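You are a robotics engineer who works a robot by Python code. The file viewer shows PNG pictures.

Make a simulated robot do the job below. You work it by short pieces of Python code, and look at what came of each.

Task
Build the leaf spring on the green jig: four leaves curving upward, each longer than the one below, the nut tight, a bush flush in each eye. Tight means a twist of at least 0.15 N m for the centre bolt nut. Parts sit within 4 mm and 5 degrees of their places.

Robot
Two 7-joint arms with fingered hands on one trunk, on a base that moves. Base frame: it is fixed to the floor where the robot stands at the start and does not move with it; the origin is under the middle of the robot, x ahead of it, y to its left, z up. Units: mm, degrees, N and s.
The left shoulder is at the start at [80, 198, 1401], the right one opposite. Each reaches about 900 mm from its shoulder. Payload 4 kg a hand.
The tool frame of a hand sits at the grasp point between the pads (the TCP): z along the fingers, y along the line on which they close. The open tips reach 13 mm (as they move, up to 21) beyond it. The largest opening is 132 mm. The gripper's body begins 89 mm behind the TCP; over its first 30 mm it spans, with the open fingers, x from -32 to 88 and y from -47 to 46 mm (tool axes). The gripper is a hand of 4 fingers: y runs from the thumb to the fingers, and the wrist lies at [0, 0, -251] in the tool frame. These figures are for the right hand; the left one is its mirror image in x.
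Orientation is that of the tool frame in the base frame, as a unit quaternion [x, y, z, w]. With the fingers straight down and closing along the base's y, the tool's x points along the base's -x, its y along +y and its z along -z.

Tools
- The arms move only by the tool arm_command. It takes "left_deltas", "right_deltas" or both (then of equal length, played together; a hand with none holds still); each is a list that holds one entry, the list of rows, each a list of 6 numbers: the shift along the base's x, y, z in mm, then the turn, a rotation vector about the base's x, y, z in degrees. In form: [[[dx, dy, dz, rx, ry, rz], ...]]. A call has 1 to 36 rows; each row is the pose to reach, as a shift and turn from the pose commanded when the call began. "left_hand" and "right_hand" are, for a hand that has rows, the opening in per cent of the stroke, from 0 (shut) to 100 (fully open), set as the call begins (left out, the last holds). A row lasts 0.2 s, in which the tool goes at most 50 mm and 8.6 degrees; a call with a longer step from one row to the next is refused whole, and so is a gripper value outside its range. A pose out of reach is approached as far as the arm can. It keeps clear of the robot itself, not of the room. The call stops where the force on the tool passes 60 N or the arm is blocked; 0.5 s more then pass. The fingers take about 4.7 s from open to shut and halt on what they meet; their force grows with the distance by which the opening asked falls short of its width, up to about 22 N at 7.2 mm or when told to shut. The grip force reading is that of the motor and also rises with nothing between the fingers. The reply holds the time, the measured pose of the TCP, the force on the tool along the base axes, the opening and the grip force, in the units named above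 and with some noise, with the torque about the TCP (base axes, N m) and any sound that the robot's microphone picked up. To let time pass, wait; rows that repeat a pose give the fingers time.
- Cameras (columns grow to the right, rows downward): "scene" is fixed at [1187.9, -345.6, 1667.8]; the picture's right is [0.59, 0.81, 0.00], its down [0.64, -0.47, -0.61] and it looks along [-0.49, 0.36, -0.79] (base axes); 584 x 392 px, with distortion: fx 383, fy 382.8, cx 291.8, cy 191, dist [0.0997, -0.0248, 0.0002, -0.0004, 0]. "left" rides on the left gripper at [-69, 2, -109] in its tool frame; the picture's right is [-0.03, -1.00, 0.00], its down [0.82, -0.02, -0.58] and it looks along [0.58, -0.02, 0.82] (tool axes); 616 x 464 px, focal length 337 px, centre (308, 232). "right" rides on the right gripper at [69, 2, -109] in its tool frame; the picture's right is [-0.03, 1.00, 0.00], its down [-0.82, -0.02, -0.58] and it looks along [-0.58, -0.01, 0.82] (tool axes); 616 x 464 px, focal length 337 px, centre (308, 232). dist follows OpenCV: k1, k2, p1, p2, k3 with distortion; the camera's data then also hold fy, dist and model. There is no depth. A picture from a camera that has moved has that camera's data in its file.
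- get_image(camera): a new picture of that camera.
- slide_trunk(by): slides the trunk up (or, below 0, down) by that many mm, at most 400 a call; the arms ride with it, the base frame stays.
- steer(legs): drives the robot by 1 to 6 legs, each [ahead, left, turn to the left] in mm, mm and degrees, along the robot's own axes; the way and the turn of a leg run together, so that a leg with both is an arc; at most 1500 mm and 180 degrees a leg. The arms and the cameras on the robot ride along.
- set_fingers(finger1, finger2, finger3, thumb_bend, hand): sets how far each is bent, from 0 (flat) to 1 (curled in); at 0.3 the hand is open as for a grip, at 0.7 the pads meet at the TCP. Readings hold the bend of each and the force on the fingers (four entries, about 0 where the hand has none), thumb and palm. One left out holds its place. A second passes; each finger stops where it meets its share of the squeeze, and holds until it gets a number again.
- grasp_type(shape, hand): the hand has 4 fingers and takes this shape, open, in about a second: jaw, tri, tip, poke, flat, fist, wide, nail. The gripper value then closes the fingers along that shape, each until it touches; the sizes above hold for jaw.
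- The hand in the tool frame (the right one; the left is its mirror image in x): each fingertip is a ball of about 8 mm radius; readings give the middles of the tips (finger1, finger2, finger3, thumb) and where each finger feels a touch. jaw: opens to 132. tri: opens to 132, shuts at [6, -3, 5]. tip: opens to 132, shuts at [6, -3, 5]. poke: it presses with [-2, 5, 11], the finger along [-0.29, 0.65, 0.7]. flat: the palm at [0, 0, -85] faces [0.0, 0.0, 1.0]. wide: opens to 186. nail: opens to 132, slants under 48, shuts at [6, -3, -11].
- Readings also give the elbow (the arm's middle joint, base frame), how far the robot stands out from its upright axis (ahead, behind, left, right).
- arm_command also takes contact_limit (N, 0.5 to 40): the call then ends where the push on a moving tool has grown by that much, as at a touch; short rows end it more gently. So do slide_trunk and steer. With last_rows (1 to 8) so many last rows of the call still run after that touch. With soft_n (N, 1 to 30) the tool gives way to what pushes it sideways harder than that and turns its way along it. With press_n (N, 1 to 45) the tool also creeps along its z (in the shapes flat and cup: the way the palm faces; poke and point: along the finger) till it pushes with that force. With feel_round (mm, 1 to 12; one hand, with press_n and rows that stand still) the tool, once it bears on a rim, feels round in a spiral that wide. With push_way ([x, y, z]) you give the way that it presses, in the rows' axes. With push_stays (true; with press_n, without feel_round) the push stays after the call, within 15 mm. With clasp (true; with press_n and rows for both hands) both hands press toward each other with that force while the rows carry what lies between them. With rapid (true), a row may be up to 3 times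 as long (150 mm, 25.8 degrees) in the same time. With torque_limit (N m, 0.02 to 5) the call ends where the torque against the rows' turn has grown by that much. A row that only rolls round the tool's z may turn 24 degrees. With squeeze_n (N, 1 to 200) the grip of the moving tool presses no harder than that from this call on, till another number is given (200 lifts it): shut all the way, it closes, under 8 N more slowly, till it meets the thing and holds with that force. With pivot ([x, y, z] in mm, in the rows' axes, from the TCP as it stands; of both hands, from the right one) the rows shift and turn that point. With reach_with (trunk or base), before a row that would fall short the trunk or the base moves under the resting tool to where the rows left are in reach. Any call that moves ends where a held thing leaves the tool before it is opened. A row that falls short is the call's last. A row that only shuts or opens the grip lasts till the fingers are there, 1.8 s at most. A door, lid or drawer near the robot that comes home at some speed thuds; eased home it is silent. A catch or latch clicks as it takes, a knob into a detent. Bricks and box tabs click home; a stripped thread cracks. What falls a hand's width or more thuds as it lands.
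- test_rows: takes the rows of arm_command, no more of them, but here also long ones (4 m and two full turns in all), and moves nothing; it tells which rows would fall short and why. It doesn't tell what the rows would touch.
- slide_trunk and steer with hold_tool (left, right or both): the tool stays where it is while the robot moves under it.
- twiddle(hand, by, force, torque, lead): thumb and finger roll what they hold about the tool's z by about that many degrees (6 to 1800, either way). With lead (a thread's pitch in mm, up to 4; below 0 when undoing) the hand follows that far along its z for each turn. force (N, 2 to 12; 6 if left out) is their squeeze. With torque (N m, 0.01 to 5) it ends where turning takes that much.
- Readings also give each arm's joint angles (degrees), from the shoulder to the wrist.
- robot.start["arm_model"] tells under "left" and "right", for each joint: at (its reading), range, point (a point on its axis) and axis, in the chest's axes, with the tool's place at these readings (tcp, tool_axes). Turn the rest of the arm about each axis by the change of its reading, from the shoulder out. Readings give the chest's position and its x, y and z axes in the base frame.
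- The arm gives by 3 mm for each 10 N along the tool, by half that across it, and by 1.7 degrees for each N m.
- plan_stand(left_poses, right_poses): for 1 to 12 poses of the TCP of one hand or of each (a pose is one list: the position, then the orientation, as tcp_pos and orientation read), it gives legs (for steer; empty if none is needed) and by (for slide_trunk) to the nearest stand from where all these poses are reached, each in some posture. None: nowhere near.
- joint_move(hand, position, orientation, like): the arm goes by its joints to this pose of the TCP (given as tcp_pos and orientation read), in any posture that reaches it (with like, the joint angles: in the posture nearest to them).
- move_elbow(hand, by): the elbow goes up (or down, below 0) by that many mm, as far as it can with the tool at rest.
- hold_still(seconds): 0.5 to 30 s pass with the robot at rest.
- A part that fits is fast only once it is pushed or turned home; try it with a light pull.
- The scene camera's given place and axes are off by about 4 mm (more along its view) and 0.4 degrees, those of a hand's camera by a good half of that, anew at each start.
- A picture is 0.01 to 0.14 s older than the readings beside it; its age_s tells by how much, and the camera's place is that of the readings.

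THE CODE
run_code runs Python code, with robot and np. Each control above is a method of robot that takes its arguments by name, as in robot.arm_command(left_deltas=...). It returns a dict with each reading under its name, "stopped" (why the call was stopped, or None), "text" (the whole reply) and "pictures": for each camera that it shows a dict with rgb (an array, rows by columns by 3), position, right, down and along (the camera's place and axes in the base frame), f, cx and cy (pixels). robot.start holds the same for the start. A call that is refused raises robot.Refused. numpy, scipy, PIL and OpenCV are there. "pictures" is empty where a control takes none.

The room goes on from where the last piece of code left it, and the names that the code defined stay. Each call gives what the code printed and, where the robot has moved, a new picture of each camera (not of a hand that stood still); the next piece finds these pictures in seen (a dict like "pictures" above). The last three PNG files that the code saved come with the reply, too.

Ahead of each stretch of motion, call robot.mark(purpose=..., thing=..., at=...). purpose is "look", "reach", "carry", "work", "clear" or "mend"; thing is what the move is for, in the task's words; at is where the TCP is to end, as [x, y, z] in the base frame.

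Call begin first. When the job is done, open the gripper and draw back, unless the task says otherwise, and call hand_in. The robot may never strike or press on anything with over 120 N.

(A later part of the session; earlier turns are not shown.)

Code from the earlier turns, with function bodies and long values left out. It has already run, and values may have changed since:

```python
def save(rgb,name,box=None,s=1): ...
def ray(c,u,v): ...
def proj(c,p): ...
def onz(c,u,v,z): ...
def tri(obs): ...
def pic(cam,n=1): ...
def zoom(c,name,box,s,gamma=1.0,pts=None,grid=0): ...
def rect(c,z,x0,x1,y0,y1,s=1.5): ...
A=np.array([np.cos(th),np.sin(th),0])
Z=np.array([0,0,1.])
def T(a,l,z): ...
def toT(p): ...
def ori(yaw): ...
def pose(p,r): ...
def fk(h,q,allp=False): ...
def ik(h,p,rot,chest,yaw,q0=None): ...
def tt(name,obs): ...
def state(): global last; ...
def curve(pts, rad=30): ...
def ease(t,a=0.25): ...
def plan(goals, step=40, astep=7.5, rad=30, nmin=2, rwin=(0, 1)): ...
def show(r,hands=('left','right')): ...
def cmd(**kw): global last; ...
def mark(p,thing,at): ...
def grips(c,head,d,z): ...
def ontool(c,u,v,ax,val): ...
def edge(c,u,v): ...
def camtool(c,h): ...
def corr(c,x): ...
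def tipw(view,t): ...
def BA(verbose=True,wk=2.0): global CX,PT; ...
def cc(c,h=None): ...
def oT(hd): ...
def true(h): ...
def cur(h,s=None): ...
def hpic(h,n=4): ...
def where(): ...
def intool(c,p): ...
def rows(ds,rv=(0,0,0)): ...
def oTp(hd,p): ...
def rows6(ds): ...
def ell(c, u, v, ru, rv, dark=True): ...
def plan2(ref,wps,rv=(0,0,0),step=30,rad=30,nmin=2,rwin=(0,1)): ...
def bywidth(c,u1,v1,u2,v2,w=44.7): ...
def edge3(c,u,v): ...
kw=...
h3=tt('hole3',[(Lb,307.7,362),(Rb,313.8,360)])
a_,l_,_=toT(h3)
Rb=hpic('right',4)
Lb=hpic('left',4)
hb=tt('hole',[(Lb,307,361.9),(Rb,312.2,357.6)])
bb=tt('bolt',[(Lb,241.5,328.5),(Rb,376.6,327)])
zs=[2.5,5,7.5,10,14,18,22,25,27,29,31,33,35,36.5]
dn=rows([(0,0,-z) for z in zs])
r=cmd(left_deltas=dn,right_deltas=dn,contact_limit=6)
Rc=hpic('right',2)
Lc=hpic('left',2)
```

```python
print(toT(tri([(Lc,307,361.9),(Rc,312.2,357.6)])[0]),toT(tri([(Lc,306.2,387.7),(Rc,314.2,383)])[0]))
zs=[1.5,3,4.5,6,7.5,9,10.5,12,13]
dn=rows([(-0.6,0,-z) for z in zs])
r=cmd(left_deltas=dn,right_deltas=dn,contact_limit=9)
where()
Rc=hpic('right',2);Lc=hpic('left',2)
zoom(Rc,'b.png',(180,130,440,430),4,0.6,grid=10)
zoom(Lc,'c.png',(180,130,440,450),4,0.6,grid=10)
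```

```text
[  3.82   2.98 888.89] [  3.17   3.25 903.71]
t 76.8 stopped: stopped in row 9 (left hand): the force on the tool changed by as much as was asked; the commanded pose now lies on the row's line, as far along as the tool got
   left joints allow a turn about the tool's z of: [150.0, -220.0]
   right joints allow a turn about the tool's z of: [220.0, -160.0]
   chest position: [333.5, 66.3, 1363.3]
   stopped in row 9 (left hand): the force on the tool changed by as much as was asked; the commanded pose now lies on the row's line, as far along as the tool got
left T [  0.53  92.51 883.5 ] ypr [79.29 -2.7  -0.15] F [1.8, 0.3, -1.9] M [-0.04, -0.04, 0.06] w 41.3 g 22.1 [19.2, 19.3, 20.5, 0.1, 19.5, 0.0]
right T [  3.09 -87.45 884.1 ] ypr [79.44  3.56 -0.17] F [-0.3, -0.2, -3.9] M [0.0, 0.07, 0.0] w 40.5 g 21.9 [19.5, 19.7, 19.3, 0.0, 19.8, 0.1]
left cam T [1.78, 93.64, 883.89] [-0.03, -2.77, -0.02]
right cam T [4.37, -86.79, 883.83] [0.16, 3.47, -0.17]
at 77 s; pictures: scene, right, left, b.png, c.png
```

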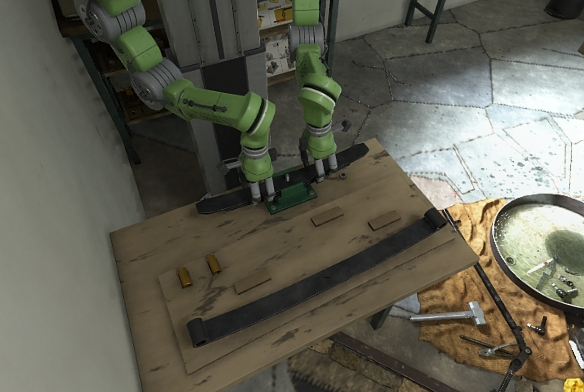

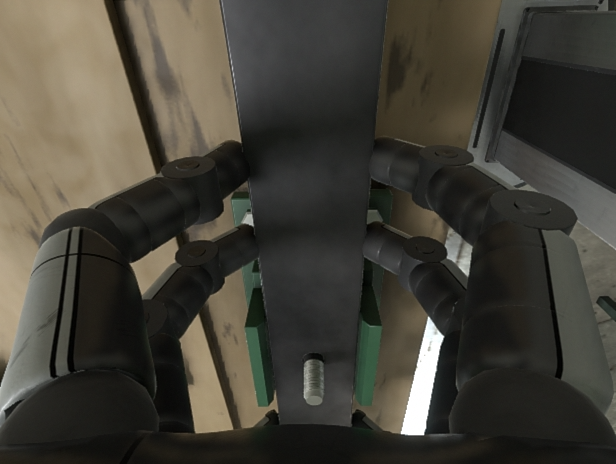

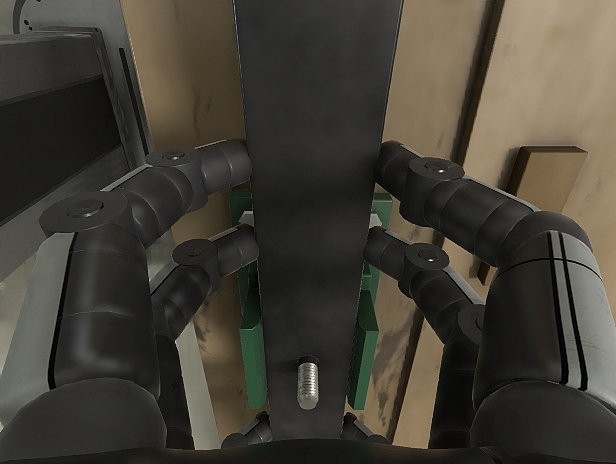

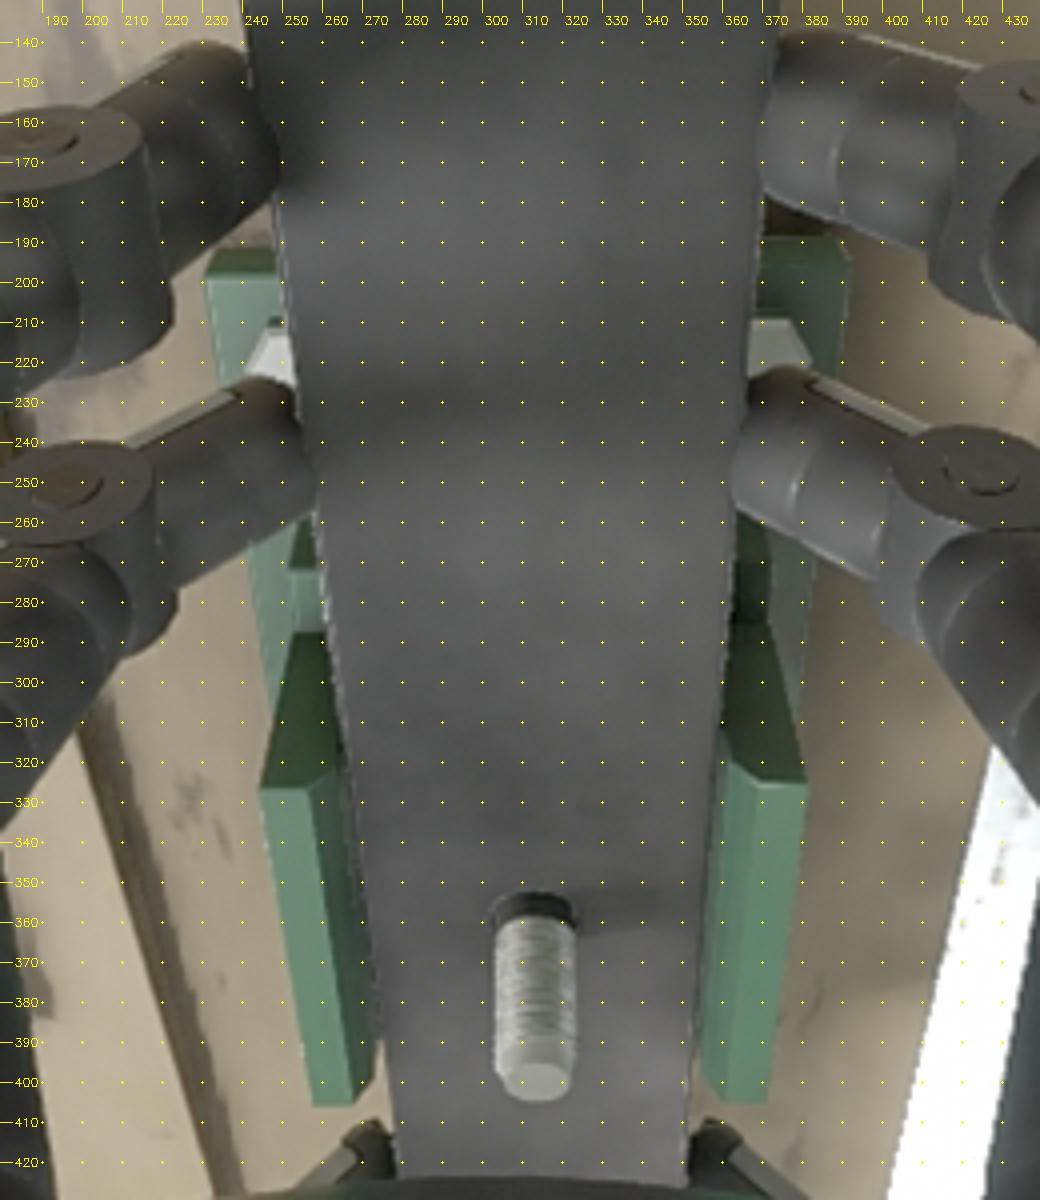

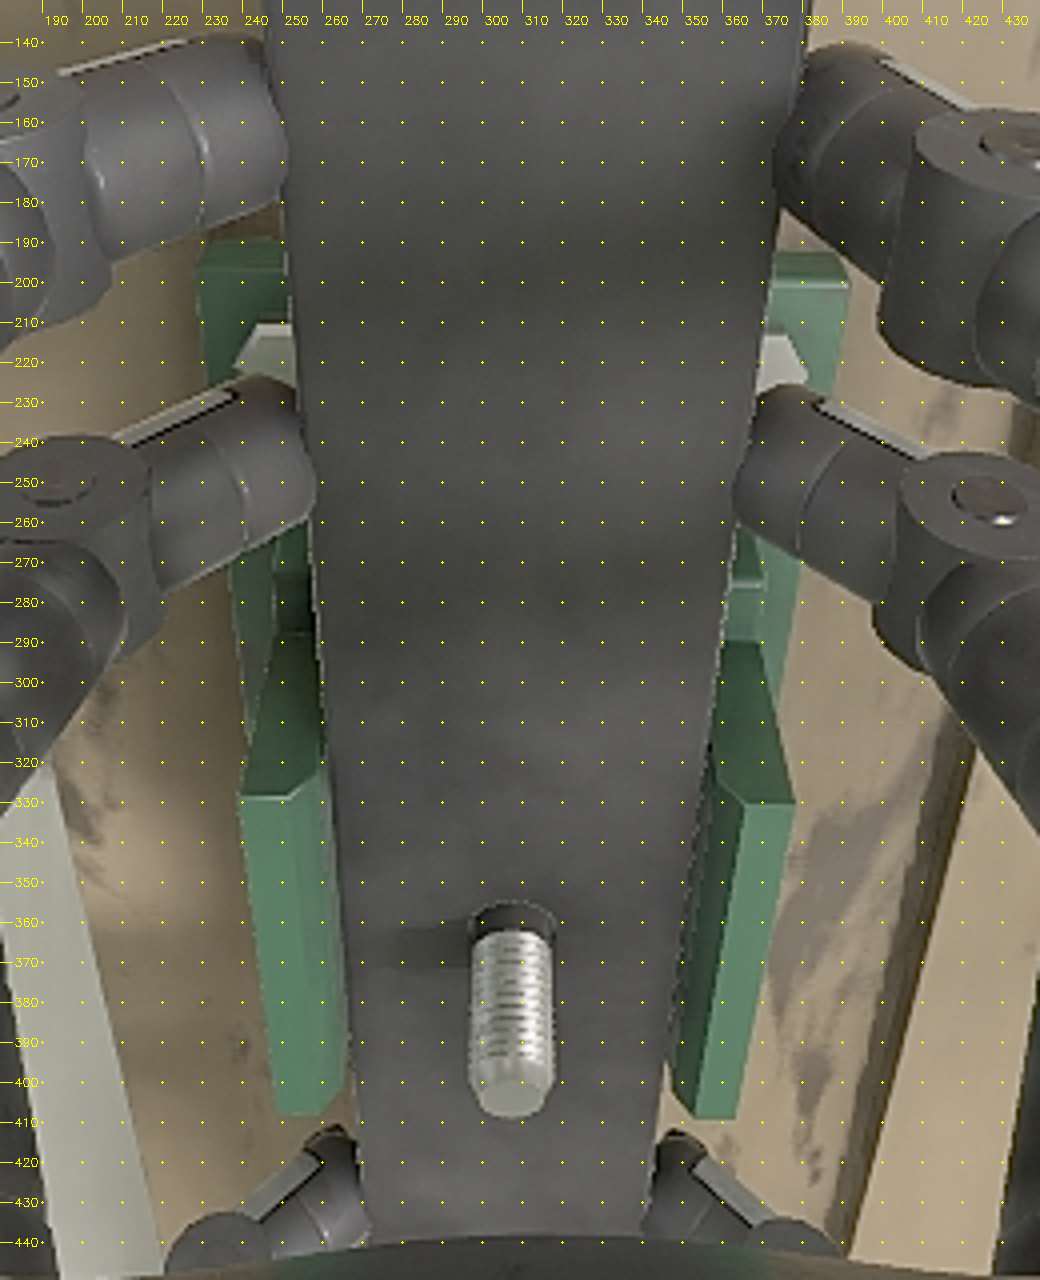

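```python
np.set_printoptions(precision=1)
mark('clear','third leaf',T(3,93.5,915))
z0=rows([(0,0,-0.7),(0,0,-1.2),(0,0,-1.2)])
r=cmd(left_deltas=z0,right_deltas=z0,left_hand=41,right_hand=41)
if min(r['left_width'],r['right_width'])>48:
    mark('reach','longest leaf',T(274.8,69,849))
    kw=plan({'left':([T(3,93.5,926),T(240,72,918),T(274.8,69,872)],oTp(1,4)),'right':([T(3,-87,926),T(240,-117,918),T(278.2,-121,872)],oTp(1,-4))},step=34,rad=30,rwin=(0.2,1))
    t=robot.test_rows(**kw)['text'];print(t[:30])
    if 'every row' in t: r=cmd(**kw)
where()
Rb=hpic('right',4);Lb=hpic('left',4)
zoom(Rb,'b.png',(170,0,470,400),3.3,0.5,grid=10)
zoom(Lb,'c.png',(170,0,470,400),3.3,0.5,grid=10)
```

```text
t 79.0 stopped: None
   left joints allow a turn about the tool's z of: [150.0, -220.0]
   right joints allow a turn about the tool's z of: [220.0, -160.0]
   chest position: [333.5, 65.3, 1364.8]
left T [  1.8  94.1 882.7] ypr [79.2 -2.7 -0.2] F [-0.8, 0.1, -0.6] M [0.0, 0.01, -0.04] w 55.2 g 0.4 [0.0, 0.0, 0.0, 0.0, 0.1, 0.1]
right T [  3.  -87.  880.7] ypr [79.4  3.4 -0.3] F [-0.4, 0.9, 0.2] M [-0.02, 0.02, -0.01] w 54.2 g 0.0 [0.0, 0.1, 0.1, 0.1, 0.0, 0.0]
every row is in reach
left fin
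t 82.0 stopped: None
   left joints allow a turn about the tool's z of: [150.0, -190.0]
   right joints allow a turn about the tool's z of: [200.0, -150.0]
   chest position: [335.4, 66.1, 1363.3]
left T [273.6  68.6 871.7] ypr [80.2 -3.8  0.1] F [0.0, -0.1, -0.1] M [-0.02, 0.0, 0.05] w 54.9 g 0.2 [0.1, 0.0, 0.0, 0.0, 0.0, 0.1]
right T [ 279.2 -121.3  871.6] ypr [79.9  3.7  0.1] F [0.3, -0.5, 0.0] M [0.0, -0.01, 0.01] w 54.2 g 0.1 [0.1, 0.1, 0.1, 0.0, 0.0, 0.0]
left cam T [273.55, 70.63, 871.39] [0.91, -3.87, 0.16]
right cam T [276.5, -120.95, 870.48] [0.78, 3.69, 0.15]
at 82 s; pictures: scene, right, left, b.png, c.png
```

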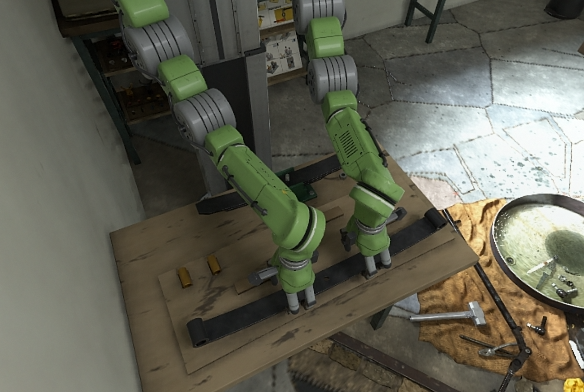

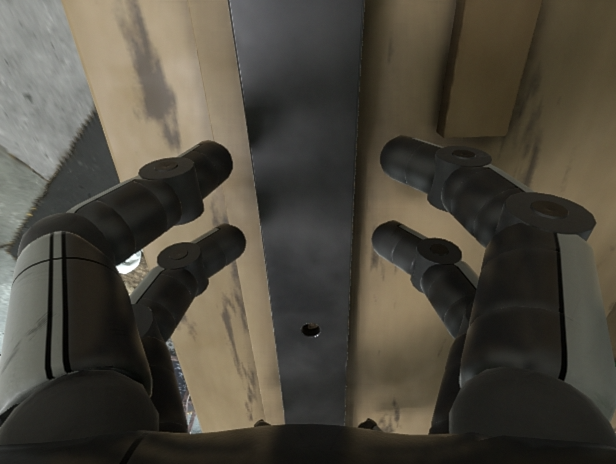

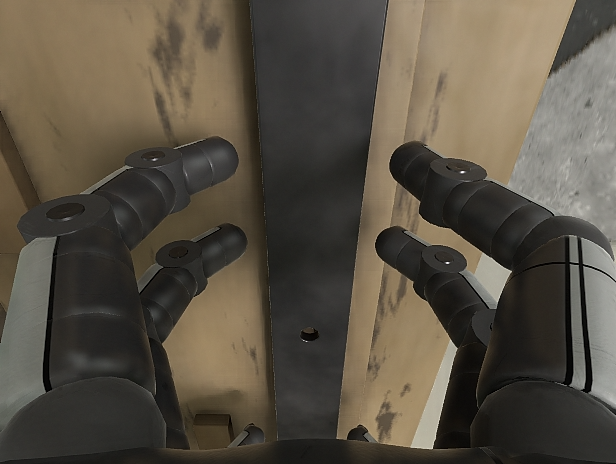

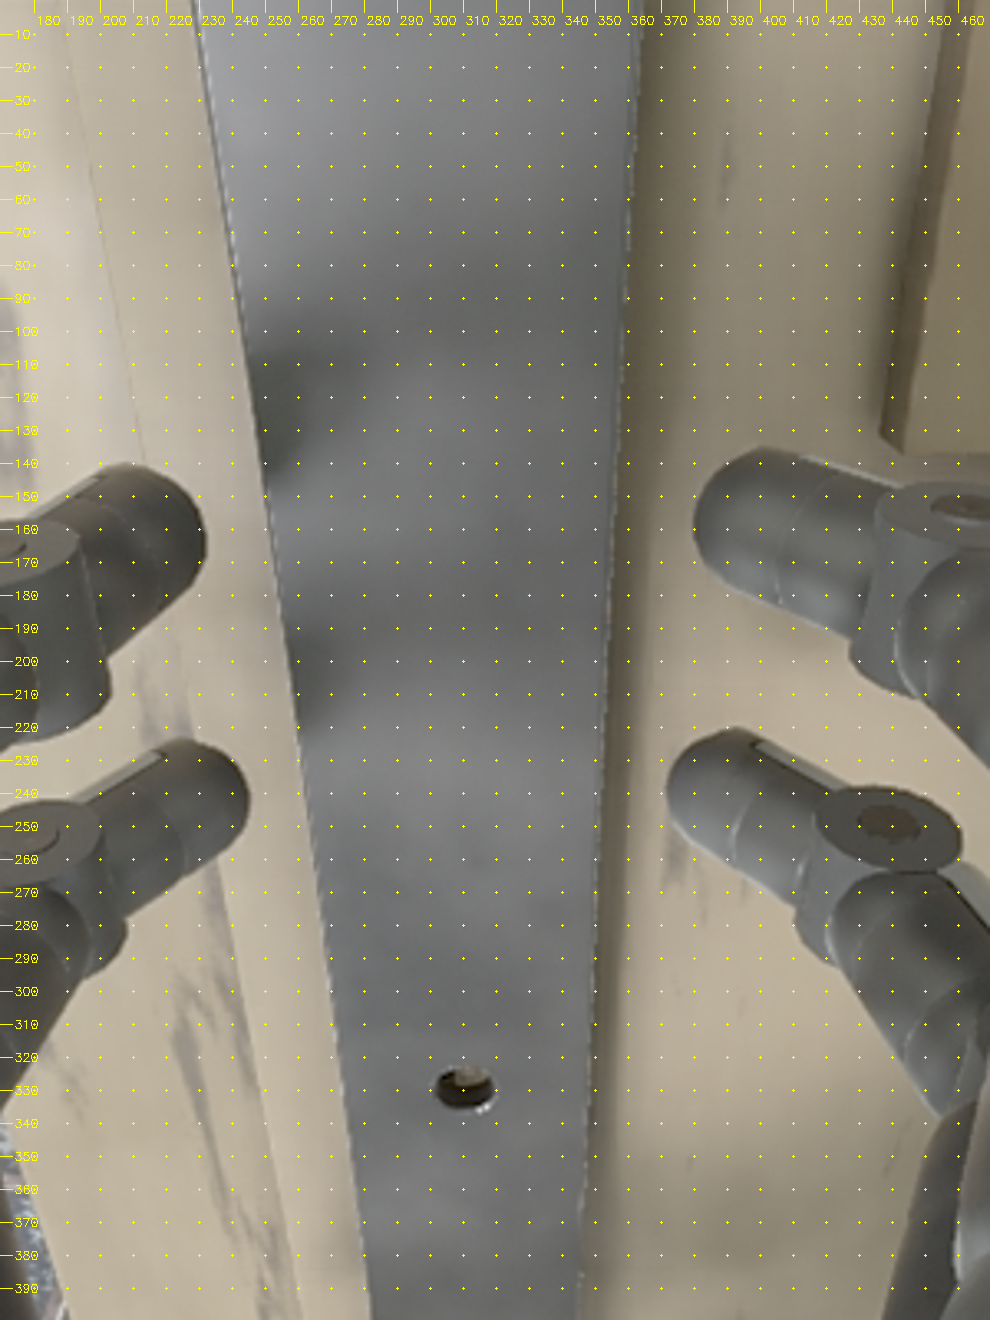

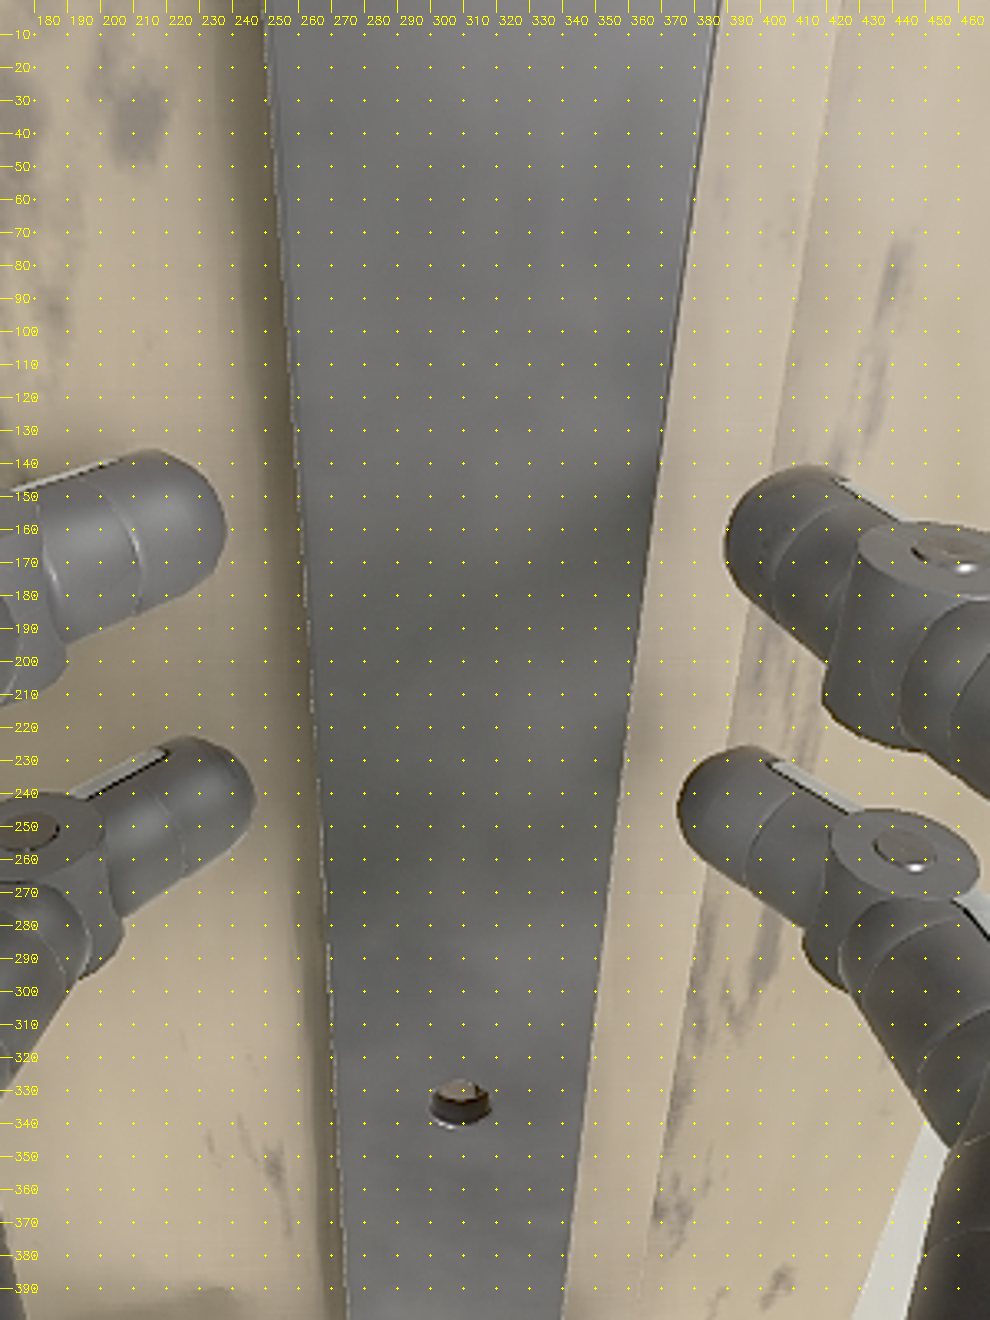

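```python
tt('hole4',[(Lb,309.2,333.6),(Rb,311,329.2)])
PR=np.array([bywidth(Rb,*x) for x in [(229.5,10,364.3,10),(242.7,100,359.3,100),(256.5,200,354,200),(269.5,300,349.3,300)]])
PL=np.array([bywidth(Lb,*x) for x in [(250,10,387,10),(256.3,100,374.7,100),(263,200,362.3,200),(269.3,300,350.7,300)]])
print(PR,PL)
def gripfrom(P,l,dz):
    ca=np.polyfit(P[:,1],P[:,0],1);cz=np.polyfit(P[:,1],P[:,2],2)
    hd=-np.degrees(ca[0]);sl=np.degrees(np.polyval(np.polyder(cz),l))
    print(np.polyval(ca,l),np.polyval(cz,l),hd,sl)
    return T(np.polyval(ca,l),l,np.polyval(cz,l)+dz),oTp(hd,sl)
gl,ol=gripfrom(PL,70,0.7);gr,orr=gripfrom(PR,-121,0.7)
if 844<gl[2]<851 and 844<gr[2]<851:
    r=cmd(**plan({'left':([gl+[0,0,14],gl],ol),'right':([gr+[0,0,14],gr],orr)},step=9,rad=5))
    where()
    if max(r['left_finger forces']+r['right_finger forces'])<2:
        r=cmd(left_deltas=rows([(0,0,0)]),right_deltas=rows([(0,0,0)]),left_hand=0,right_hand=0)
        for h in('left','right'):print(r[h+'_fingertips'],r.get(h+'_touch'))
    Rb=hpic('right',3);Lb=hpic('left',3)
    zoom(Rb,'b.png',(170,110,470,420),3.5,0.5,grid=10)
    zoom(Lb,'c.png',(170,110,470,420),3.5,0.5,grid=10)
```

```text
hole4 [932.9 -57.3 843.2] T [276.2 -25.7 843.2] [0.1, 0.1]
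[[ 279.8 -186.   851.9]
 [ 279.1 -157.2  849.1]
 [ 278.3 -113.3  846.2]
 [ 277.1  -50.4  844.5]] [[272.8 135.1 851.9]
 [273.3 106.8 848.8]
 [274.1  63.8 846.3]
 [275.4   2.2 844.6]]
274.04585856831625 846.4663488066238 1.1545474757459884 3.150975491783501
278.45881239985886 846.5940132614738 1.1237543473424603 -3.238219742002304
t 83.6 stopped: None
   left joints allow a turn about the tool's z of: [160.0, -190.0]
   right joints allow a turn about the tool's z of: [200.0, -150.0]
   chest position: [335.3, 66.1, 1363.3]
left T [274.4  68.2 846.4] ypr [80.4 -3.1 -0.4] F [0.2, 0.8, 0.4] M [0.02, -0.01, 0.02] w 54.9 g 0.0 [0.0, 0.1, 0.1, 0.0, 0.1, 0.0]
right T [ 280.1 -121.9  847.4] ypr [80.5  3.2 -0.1] F [-1.1, 0.7, 0.1] M [0.02, 0.0, 0.0] w 54.2 g 0.0 [0.1, 0.0, 0.0, 0.1, 0.0, 0.0]
left cam T [275.23, 66.93, 847.7] [0.95, -3.13, -0.19]
right cam T [280.27, -121.5, 848.66] [1.28, 3.26, -0.16]
t 85.6 stopped: None
   left joints allow a turn about the tool's z of: [160.0, -190.0]
   right joints allow a turn about the tool's z of: [200.0, -150.0]
   chest position: [335.8, 65.9, 1363.3]
left T [273.7  67.  847.3] ypr [80.4 -3.1 -0.2] F [-0.5, -0.8, -0.3] M [0.01, 0.02, -0.01] w 40.3 g 21.9 [19.7, 20.1, 19.6, 0.0, 19.8, 0.0]
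right T [ 280.1 -122.6  848.6] ypr [80.5  3.2 -0.1] F [0.0, 1.0, -0.3] M [-0.03, 0.03, -0.01] w 39.1 g 21.8 [19.8, 19.6, 19.5, 0.0, 18.9, 0.1]
[[-18.0, 28.3, 4.9], [18.3, 27.6, 4.1], [18.3, -26.8, 4.9], [-17.9, -27.5, 4.9]] [[-17.5, 22.9, 4.9], [17.9, 22.6, 5.7], [18.2, -22.3, 5.1], [-18.3, -22.1, 5.2]]
[[18.1, 28.0, 4.8], [-17.2, 27.4, 4.6], [-18.9, -27.5, 4.9], [19.2, -27.8, 5.4]] [[18.4, 23.2, 5.0], [-18.3, 23.5, 5.2], [-18.1, -21.8, 5.2], [19.1, -22.3, 4.9]]
at 86 s; pictures: scene, right, left, b.png, c.png
```

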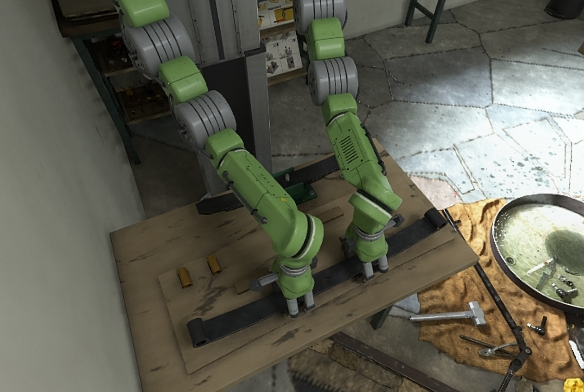

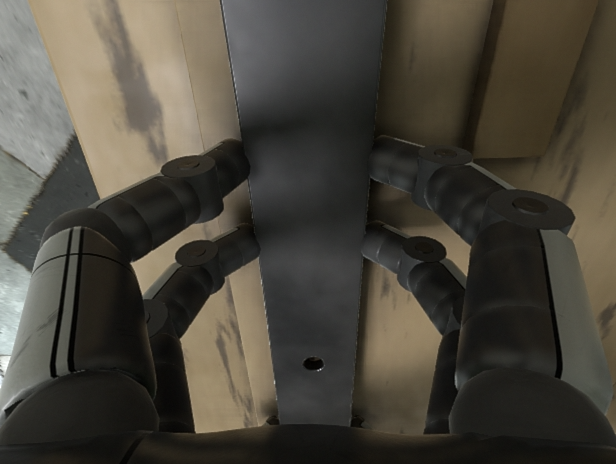

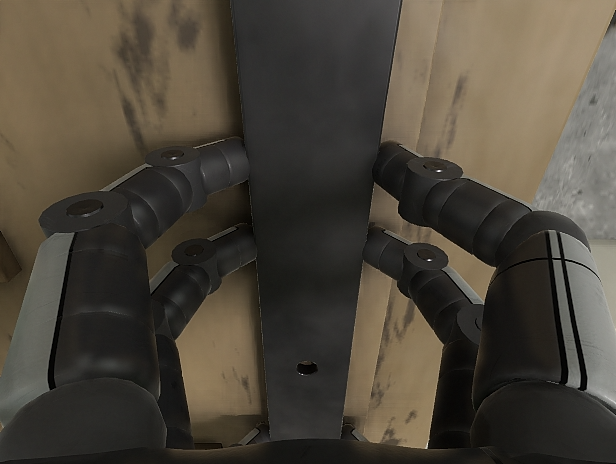

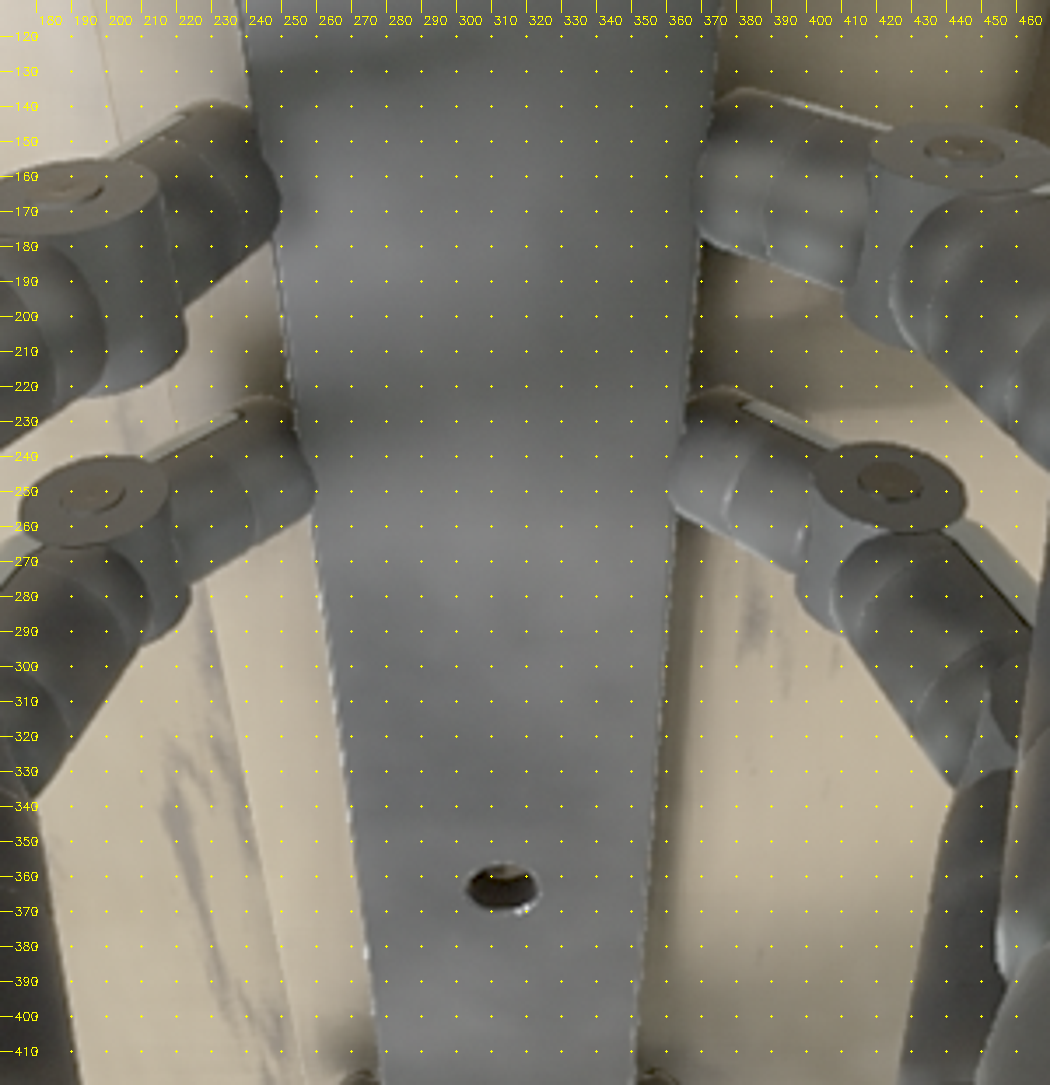

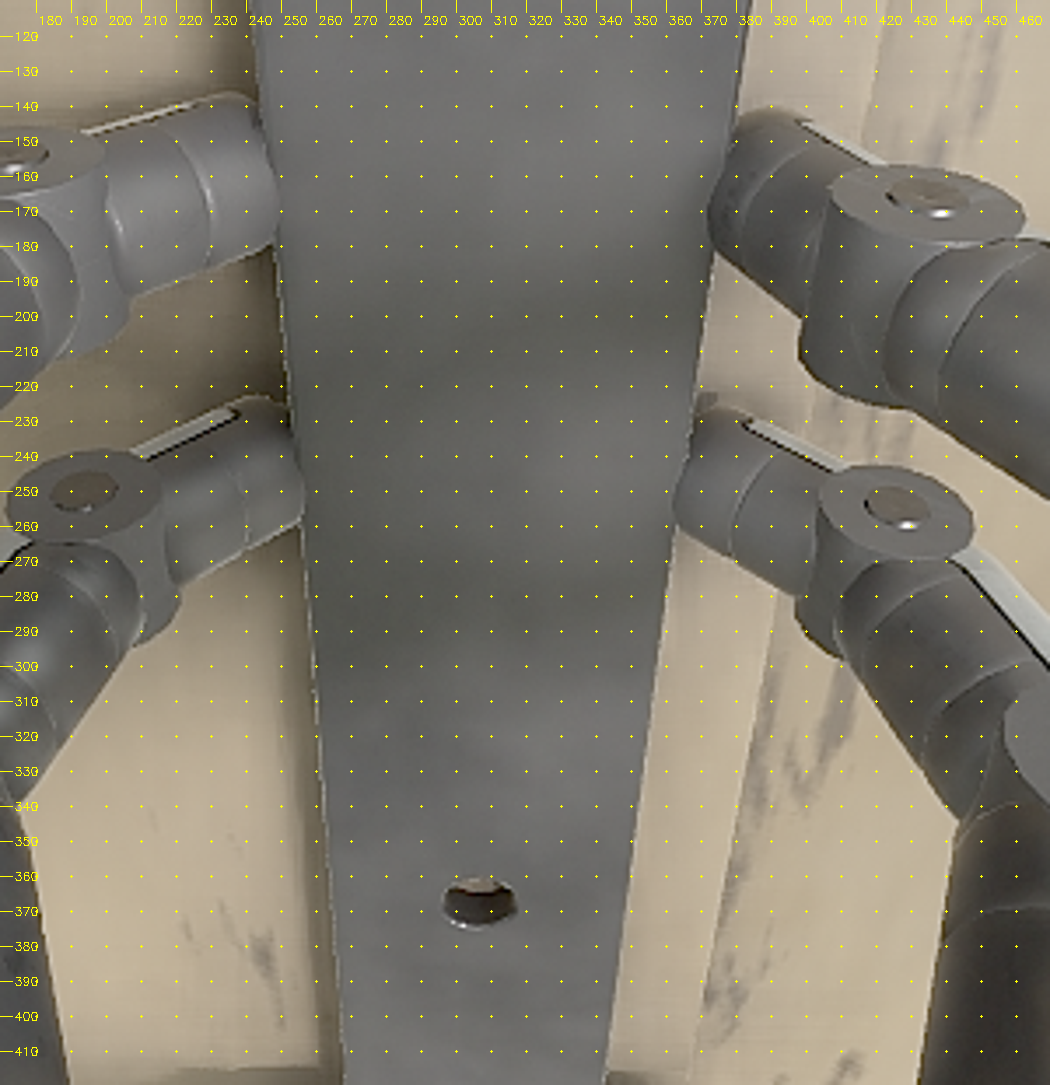

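```python
h4=tt('hole4',[(Lb,306.6,367.2),(Rb,313.3,363.2)])
mark('carry','longest leaf',T(2.7,97,888))
a_,l_,_=toT(h4)
r=cmd(**plan2(h4,[T(a_,l_,926),T(41,3.3,926)],rv=-Z*1.2,step=26,rad=45,rwin=(0.2,0.9)))
where()
Rb=hpic('right',4);Lb=hpic('left',4)
zoom(Rb,'b.png',(220,260,460,420),6,0.6,grid=10)
zoom(Lb,'c.png',(160,260,400,420),6,0.6,grid=10)
```

```text
hole4 [933.7 -58.3 843.6] T [277.3 -26.5 843.6] [0.1, 0.1]
t 90.0 stopped: None
   left joints allow a turn about the tool's z of: [140.0, -230.0]
   right joints allow a turn about the tool's z of: [220.0, -150.0]
   chest position: [334.0, 66.1, 1365.1]
left T [ 40.9  99.1 930.2] ypr [79.2 -3.2 -0.1] F [0.0, 0.5, -8.5] M [-0.01, 0.03, 0.0] w 40.3 g 22.0 [19.3, 20.3, 19.8, 0.0, 19.5, 0.0]
right T [ 41.6 -92.3 932. ] ypr [79.4  3.3 -0.2] F [0.3, -0.3, -8.5] M [-0.03, 0.01, -0.02] w 39.4 g 21.7 [19.5, 19.1, 19.9, 0.1, 19.1, 0.0]
left cam T [42.93, 98.63, 929.79] [-0.04, -3.14, -0.14]
right cam T [40.79, -91.47, 933.41] [0.12, 3.39, -0.15]
at 90 s; pictures: scene, right, left, b.png, c.png
```

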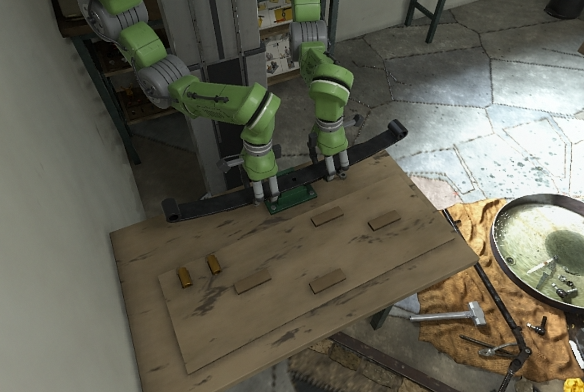

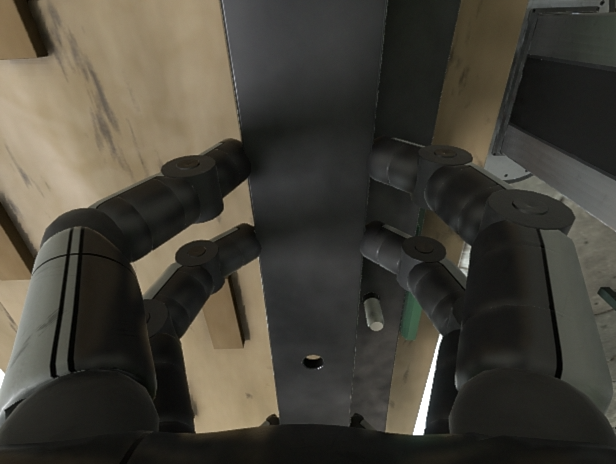

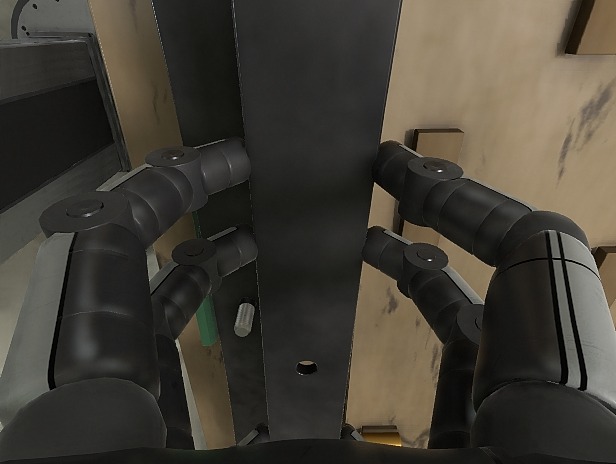

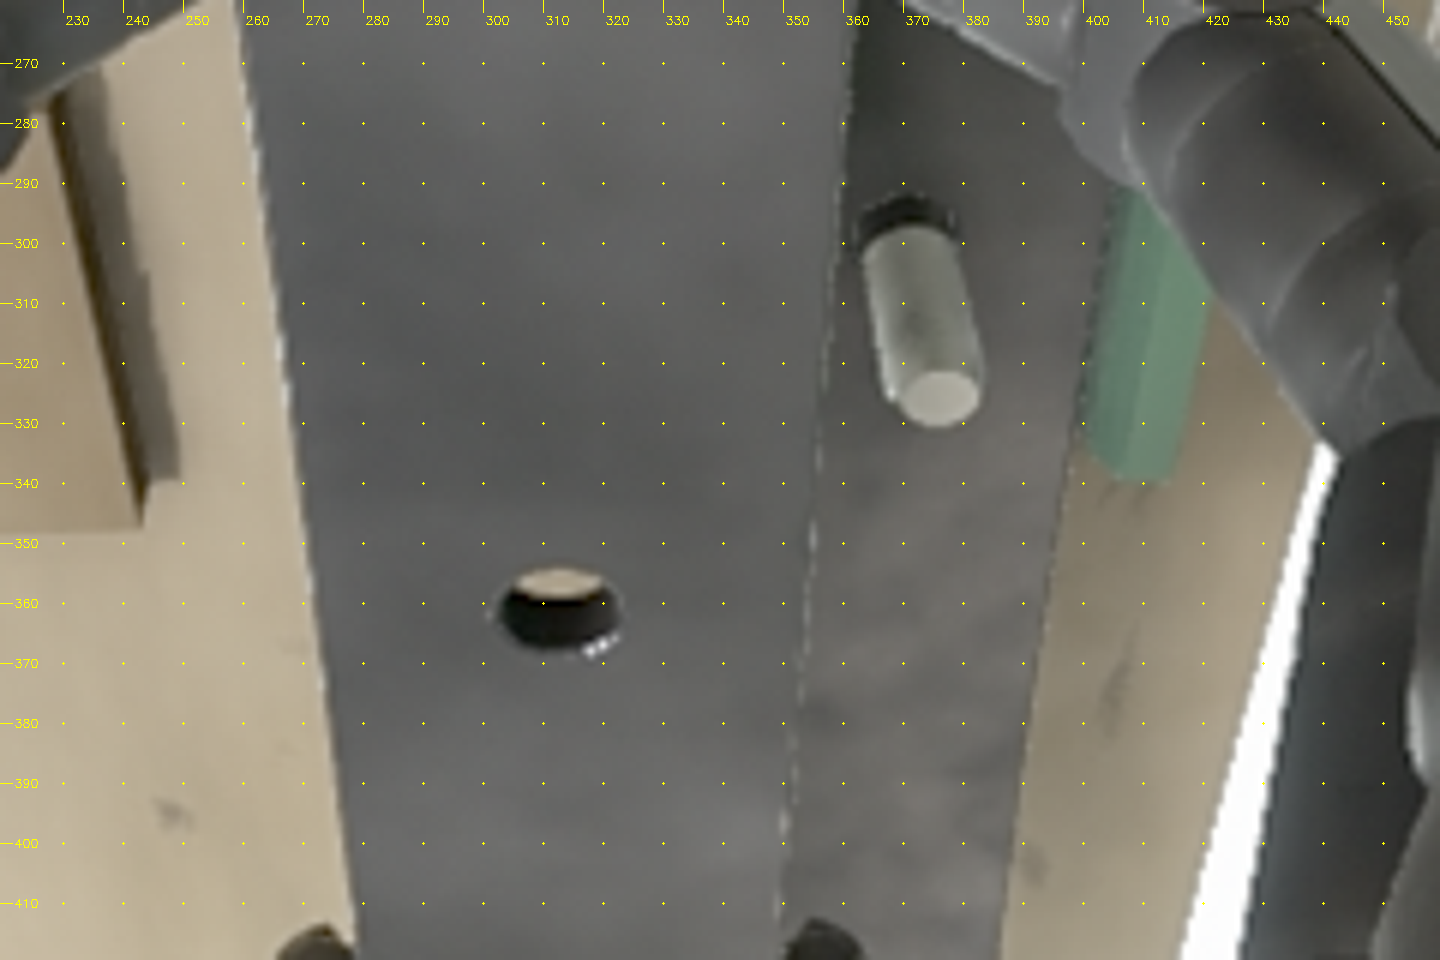

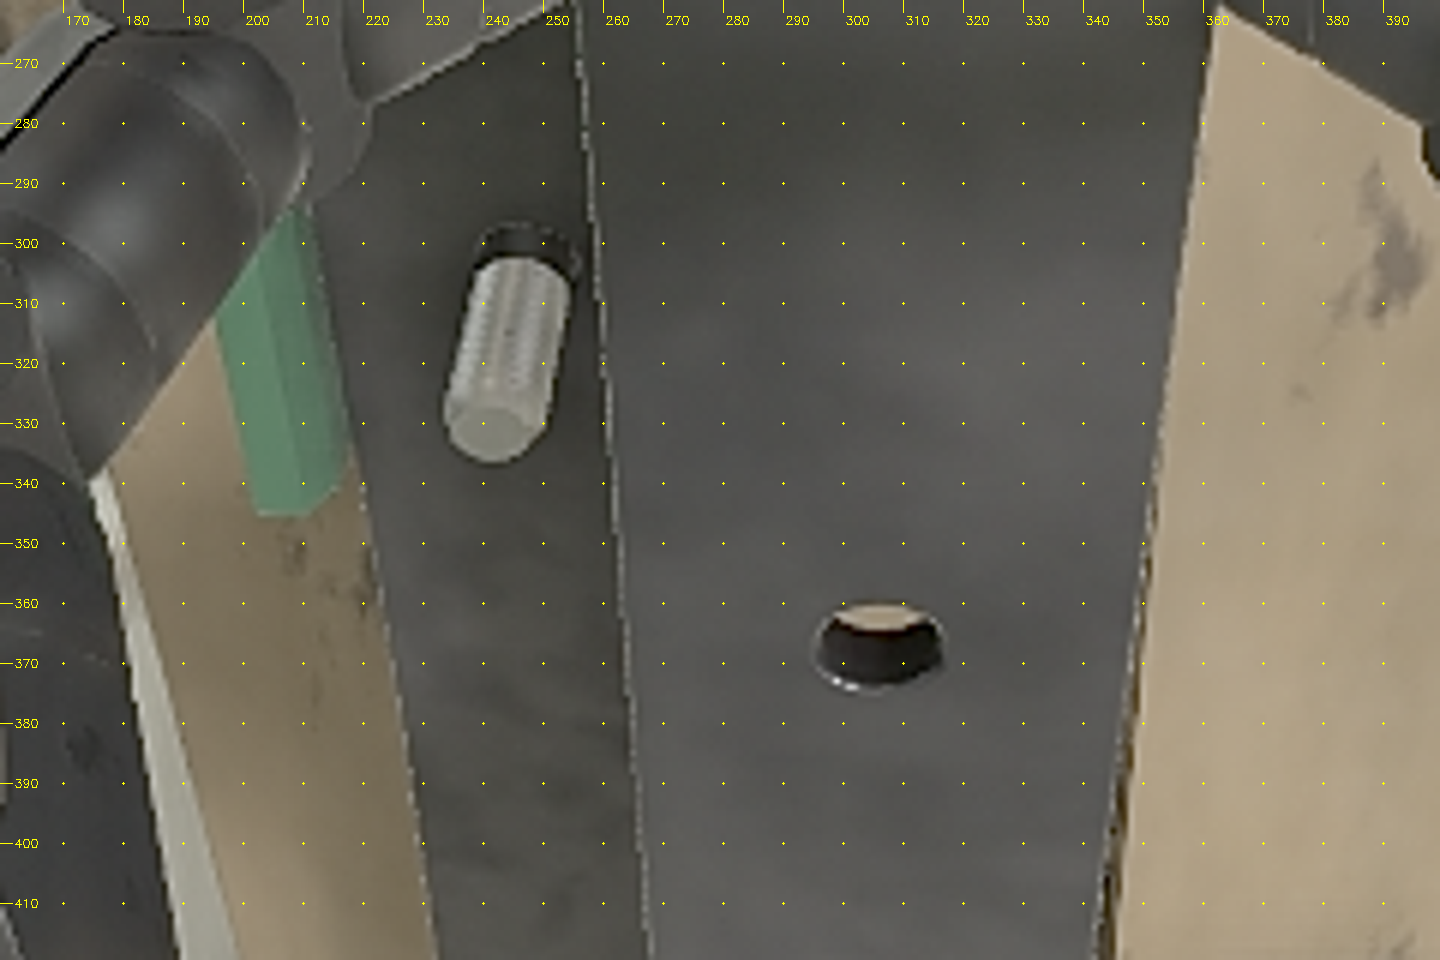

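```python
np.set_printoptions(precision=2)
hb=tt('hole',[(Lb,306.1,366.8),(Rb,312.6,360.9)])
bb=tt('bolt',[(Lb,241.4,332),(Rb,375.8,325.9)])
print(toT(bb)-toT(hb))
tt('L3 top',[(Lb,246.8,302.7),(Rb,370.3,298)])
r=cmd(**plan2(hb,[bb+[0,0,16],bb+[0,0,9]],rv=A*0.3,step=12,rad=5))
zs=[2.5,5,7.5,10,14,18,21,23.5,26,28,29.5,31]
dn=rows([(0,0,-z) for z in zs])
r=cmd(left_deltas=dn,right_deltas=dn,contact_limit=10)
where()
Rc=hpic('right',2);Lc=hpic('left',2)
zoom(Rc,'b.png',(180,130,440,430),4,0.6,grid=10)
zoom(Lc,'c.png',(180,130,440,450),4,0.6,grid=10)
```

```text
hole [708.02  16.64 928.1 ] T [ 41.56   5.25 928.1 ] [0.5, 0.5]
bolt [670.29  22.67 904.33] T [  3.37   4.17 904.33] [0.8, 0.8]
[-38.19  -1.08 -23.77]
L3 top [669.9   22.75 879.99] T [  2.98   4.17 879.99] [0.7, 0.7]
t 91.7 stopped: None
   left joints allow a turn about the tool's z of: [150.0, -220.0]
   right joints allow a turn about the tool's z of: [220.0, -150.0]
   chest position: [332.6, 66.1, 1364.6]
left T [  2.14  95.86 915.2 ] ypr [79.29 -3.51 -0.08] F [0.5, -1.3, -9.4] M [-0.02, 0.05, -0.03] w 40.3 g 22.1 [19.3, 20.3, 19.9, 0.1, 19.5, 0.0]
right T [  2.36 -93.28 915.1 ] ypr [79.29  3.11  0.2 ] F [0.3, 1.8, -8.5] M [-0.06, -0.07, -0.02] w 39.6 g 22.4 [19.5, 19.1, 19.8, 0.1, 19.1, 0.0]
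t 94.7 stopped: stopped in row 12 (left hand): the force on the tool changed by as much as was asked; the commanded pose now lies on the row's line, as far along as the tool got
   left joints allow a turn about the tool's z of: [150.0, -220.0]
   right joints allow a turn about the tool's z of: [220.0, -160.0]
   chest position: [332.8, 67.2, 1361.0]
   stopped in row 12 (left hand): the force on the tool changed by as much as was asked; the commanded pose now lies on the row's line, as far along as the tool got
left T [  2.28  96.71 891.1 ] ypr [79.3  -3.52 -0.24] F [-0.1, 0.1, -7.2] M [-0.07, 0.01, 0.05] w 39.8 g 21.8 [18.8, 19.4, 19.9, 0.0, 18.9, 0.0]
right T [  3.57 -92.14 890.5 ] ypr [79.46  3.11  0.2 ] F [1.7, 0.6, -6.1] M [-0.03, -0.04, 0.06] w 40.1 g 22.0 [19.4, 19.5, 19.6, 0.0, 20.9, 0.0]
left cam T [2.15, 97.62, 890.08] [-0.02, -3.62, -0.27]
right cam T [4.24, -92.4, 890.66] [0.27, 3.16, 0.07]
at 95 s; pictures: scene, right, left, b.png, c.png
```

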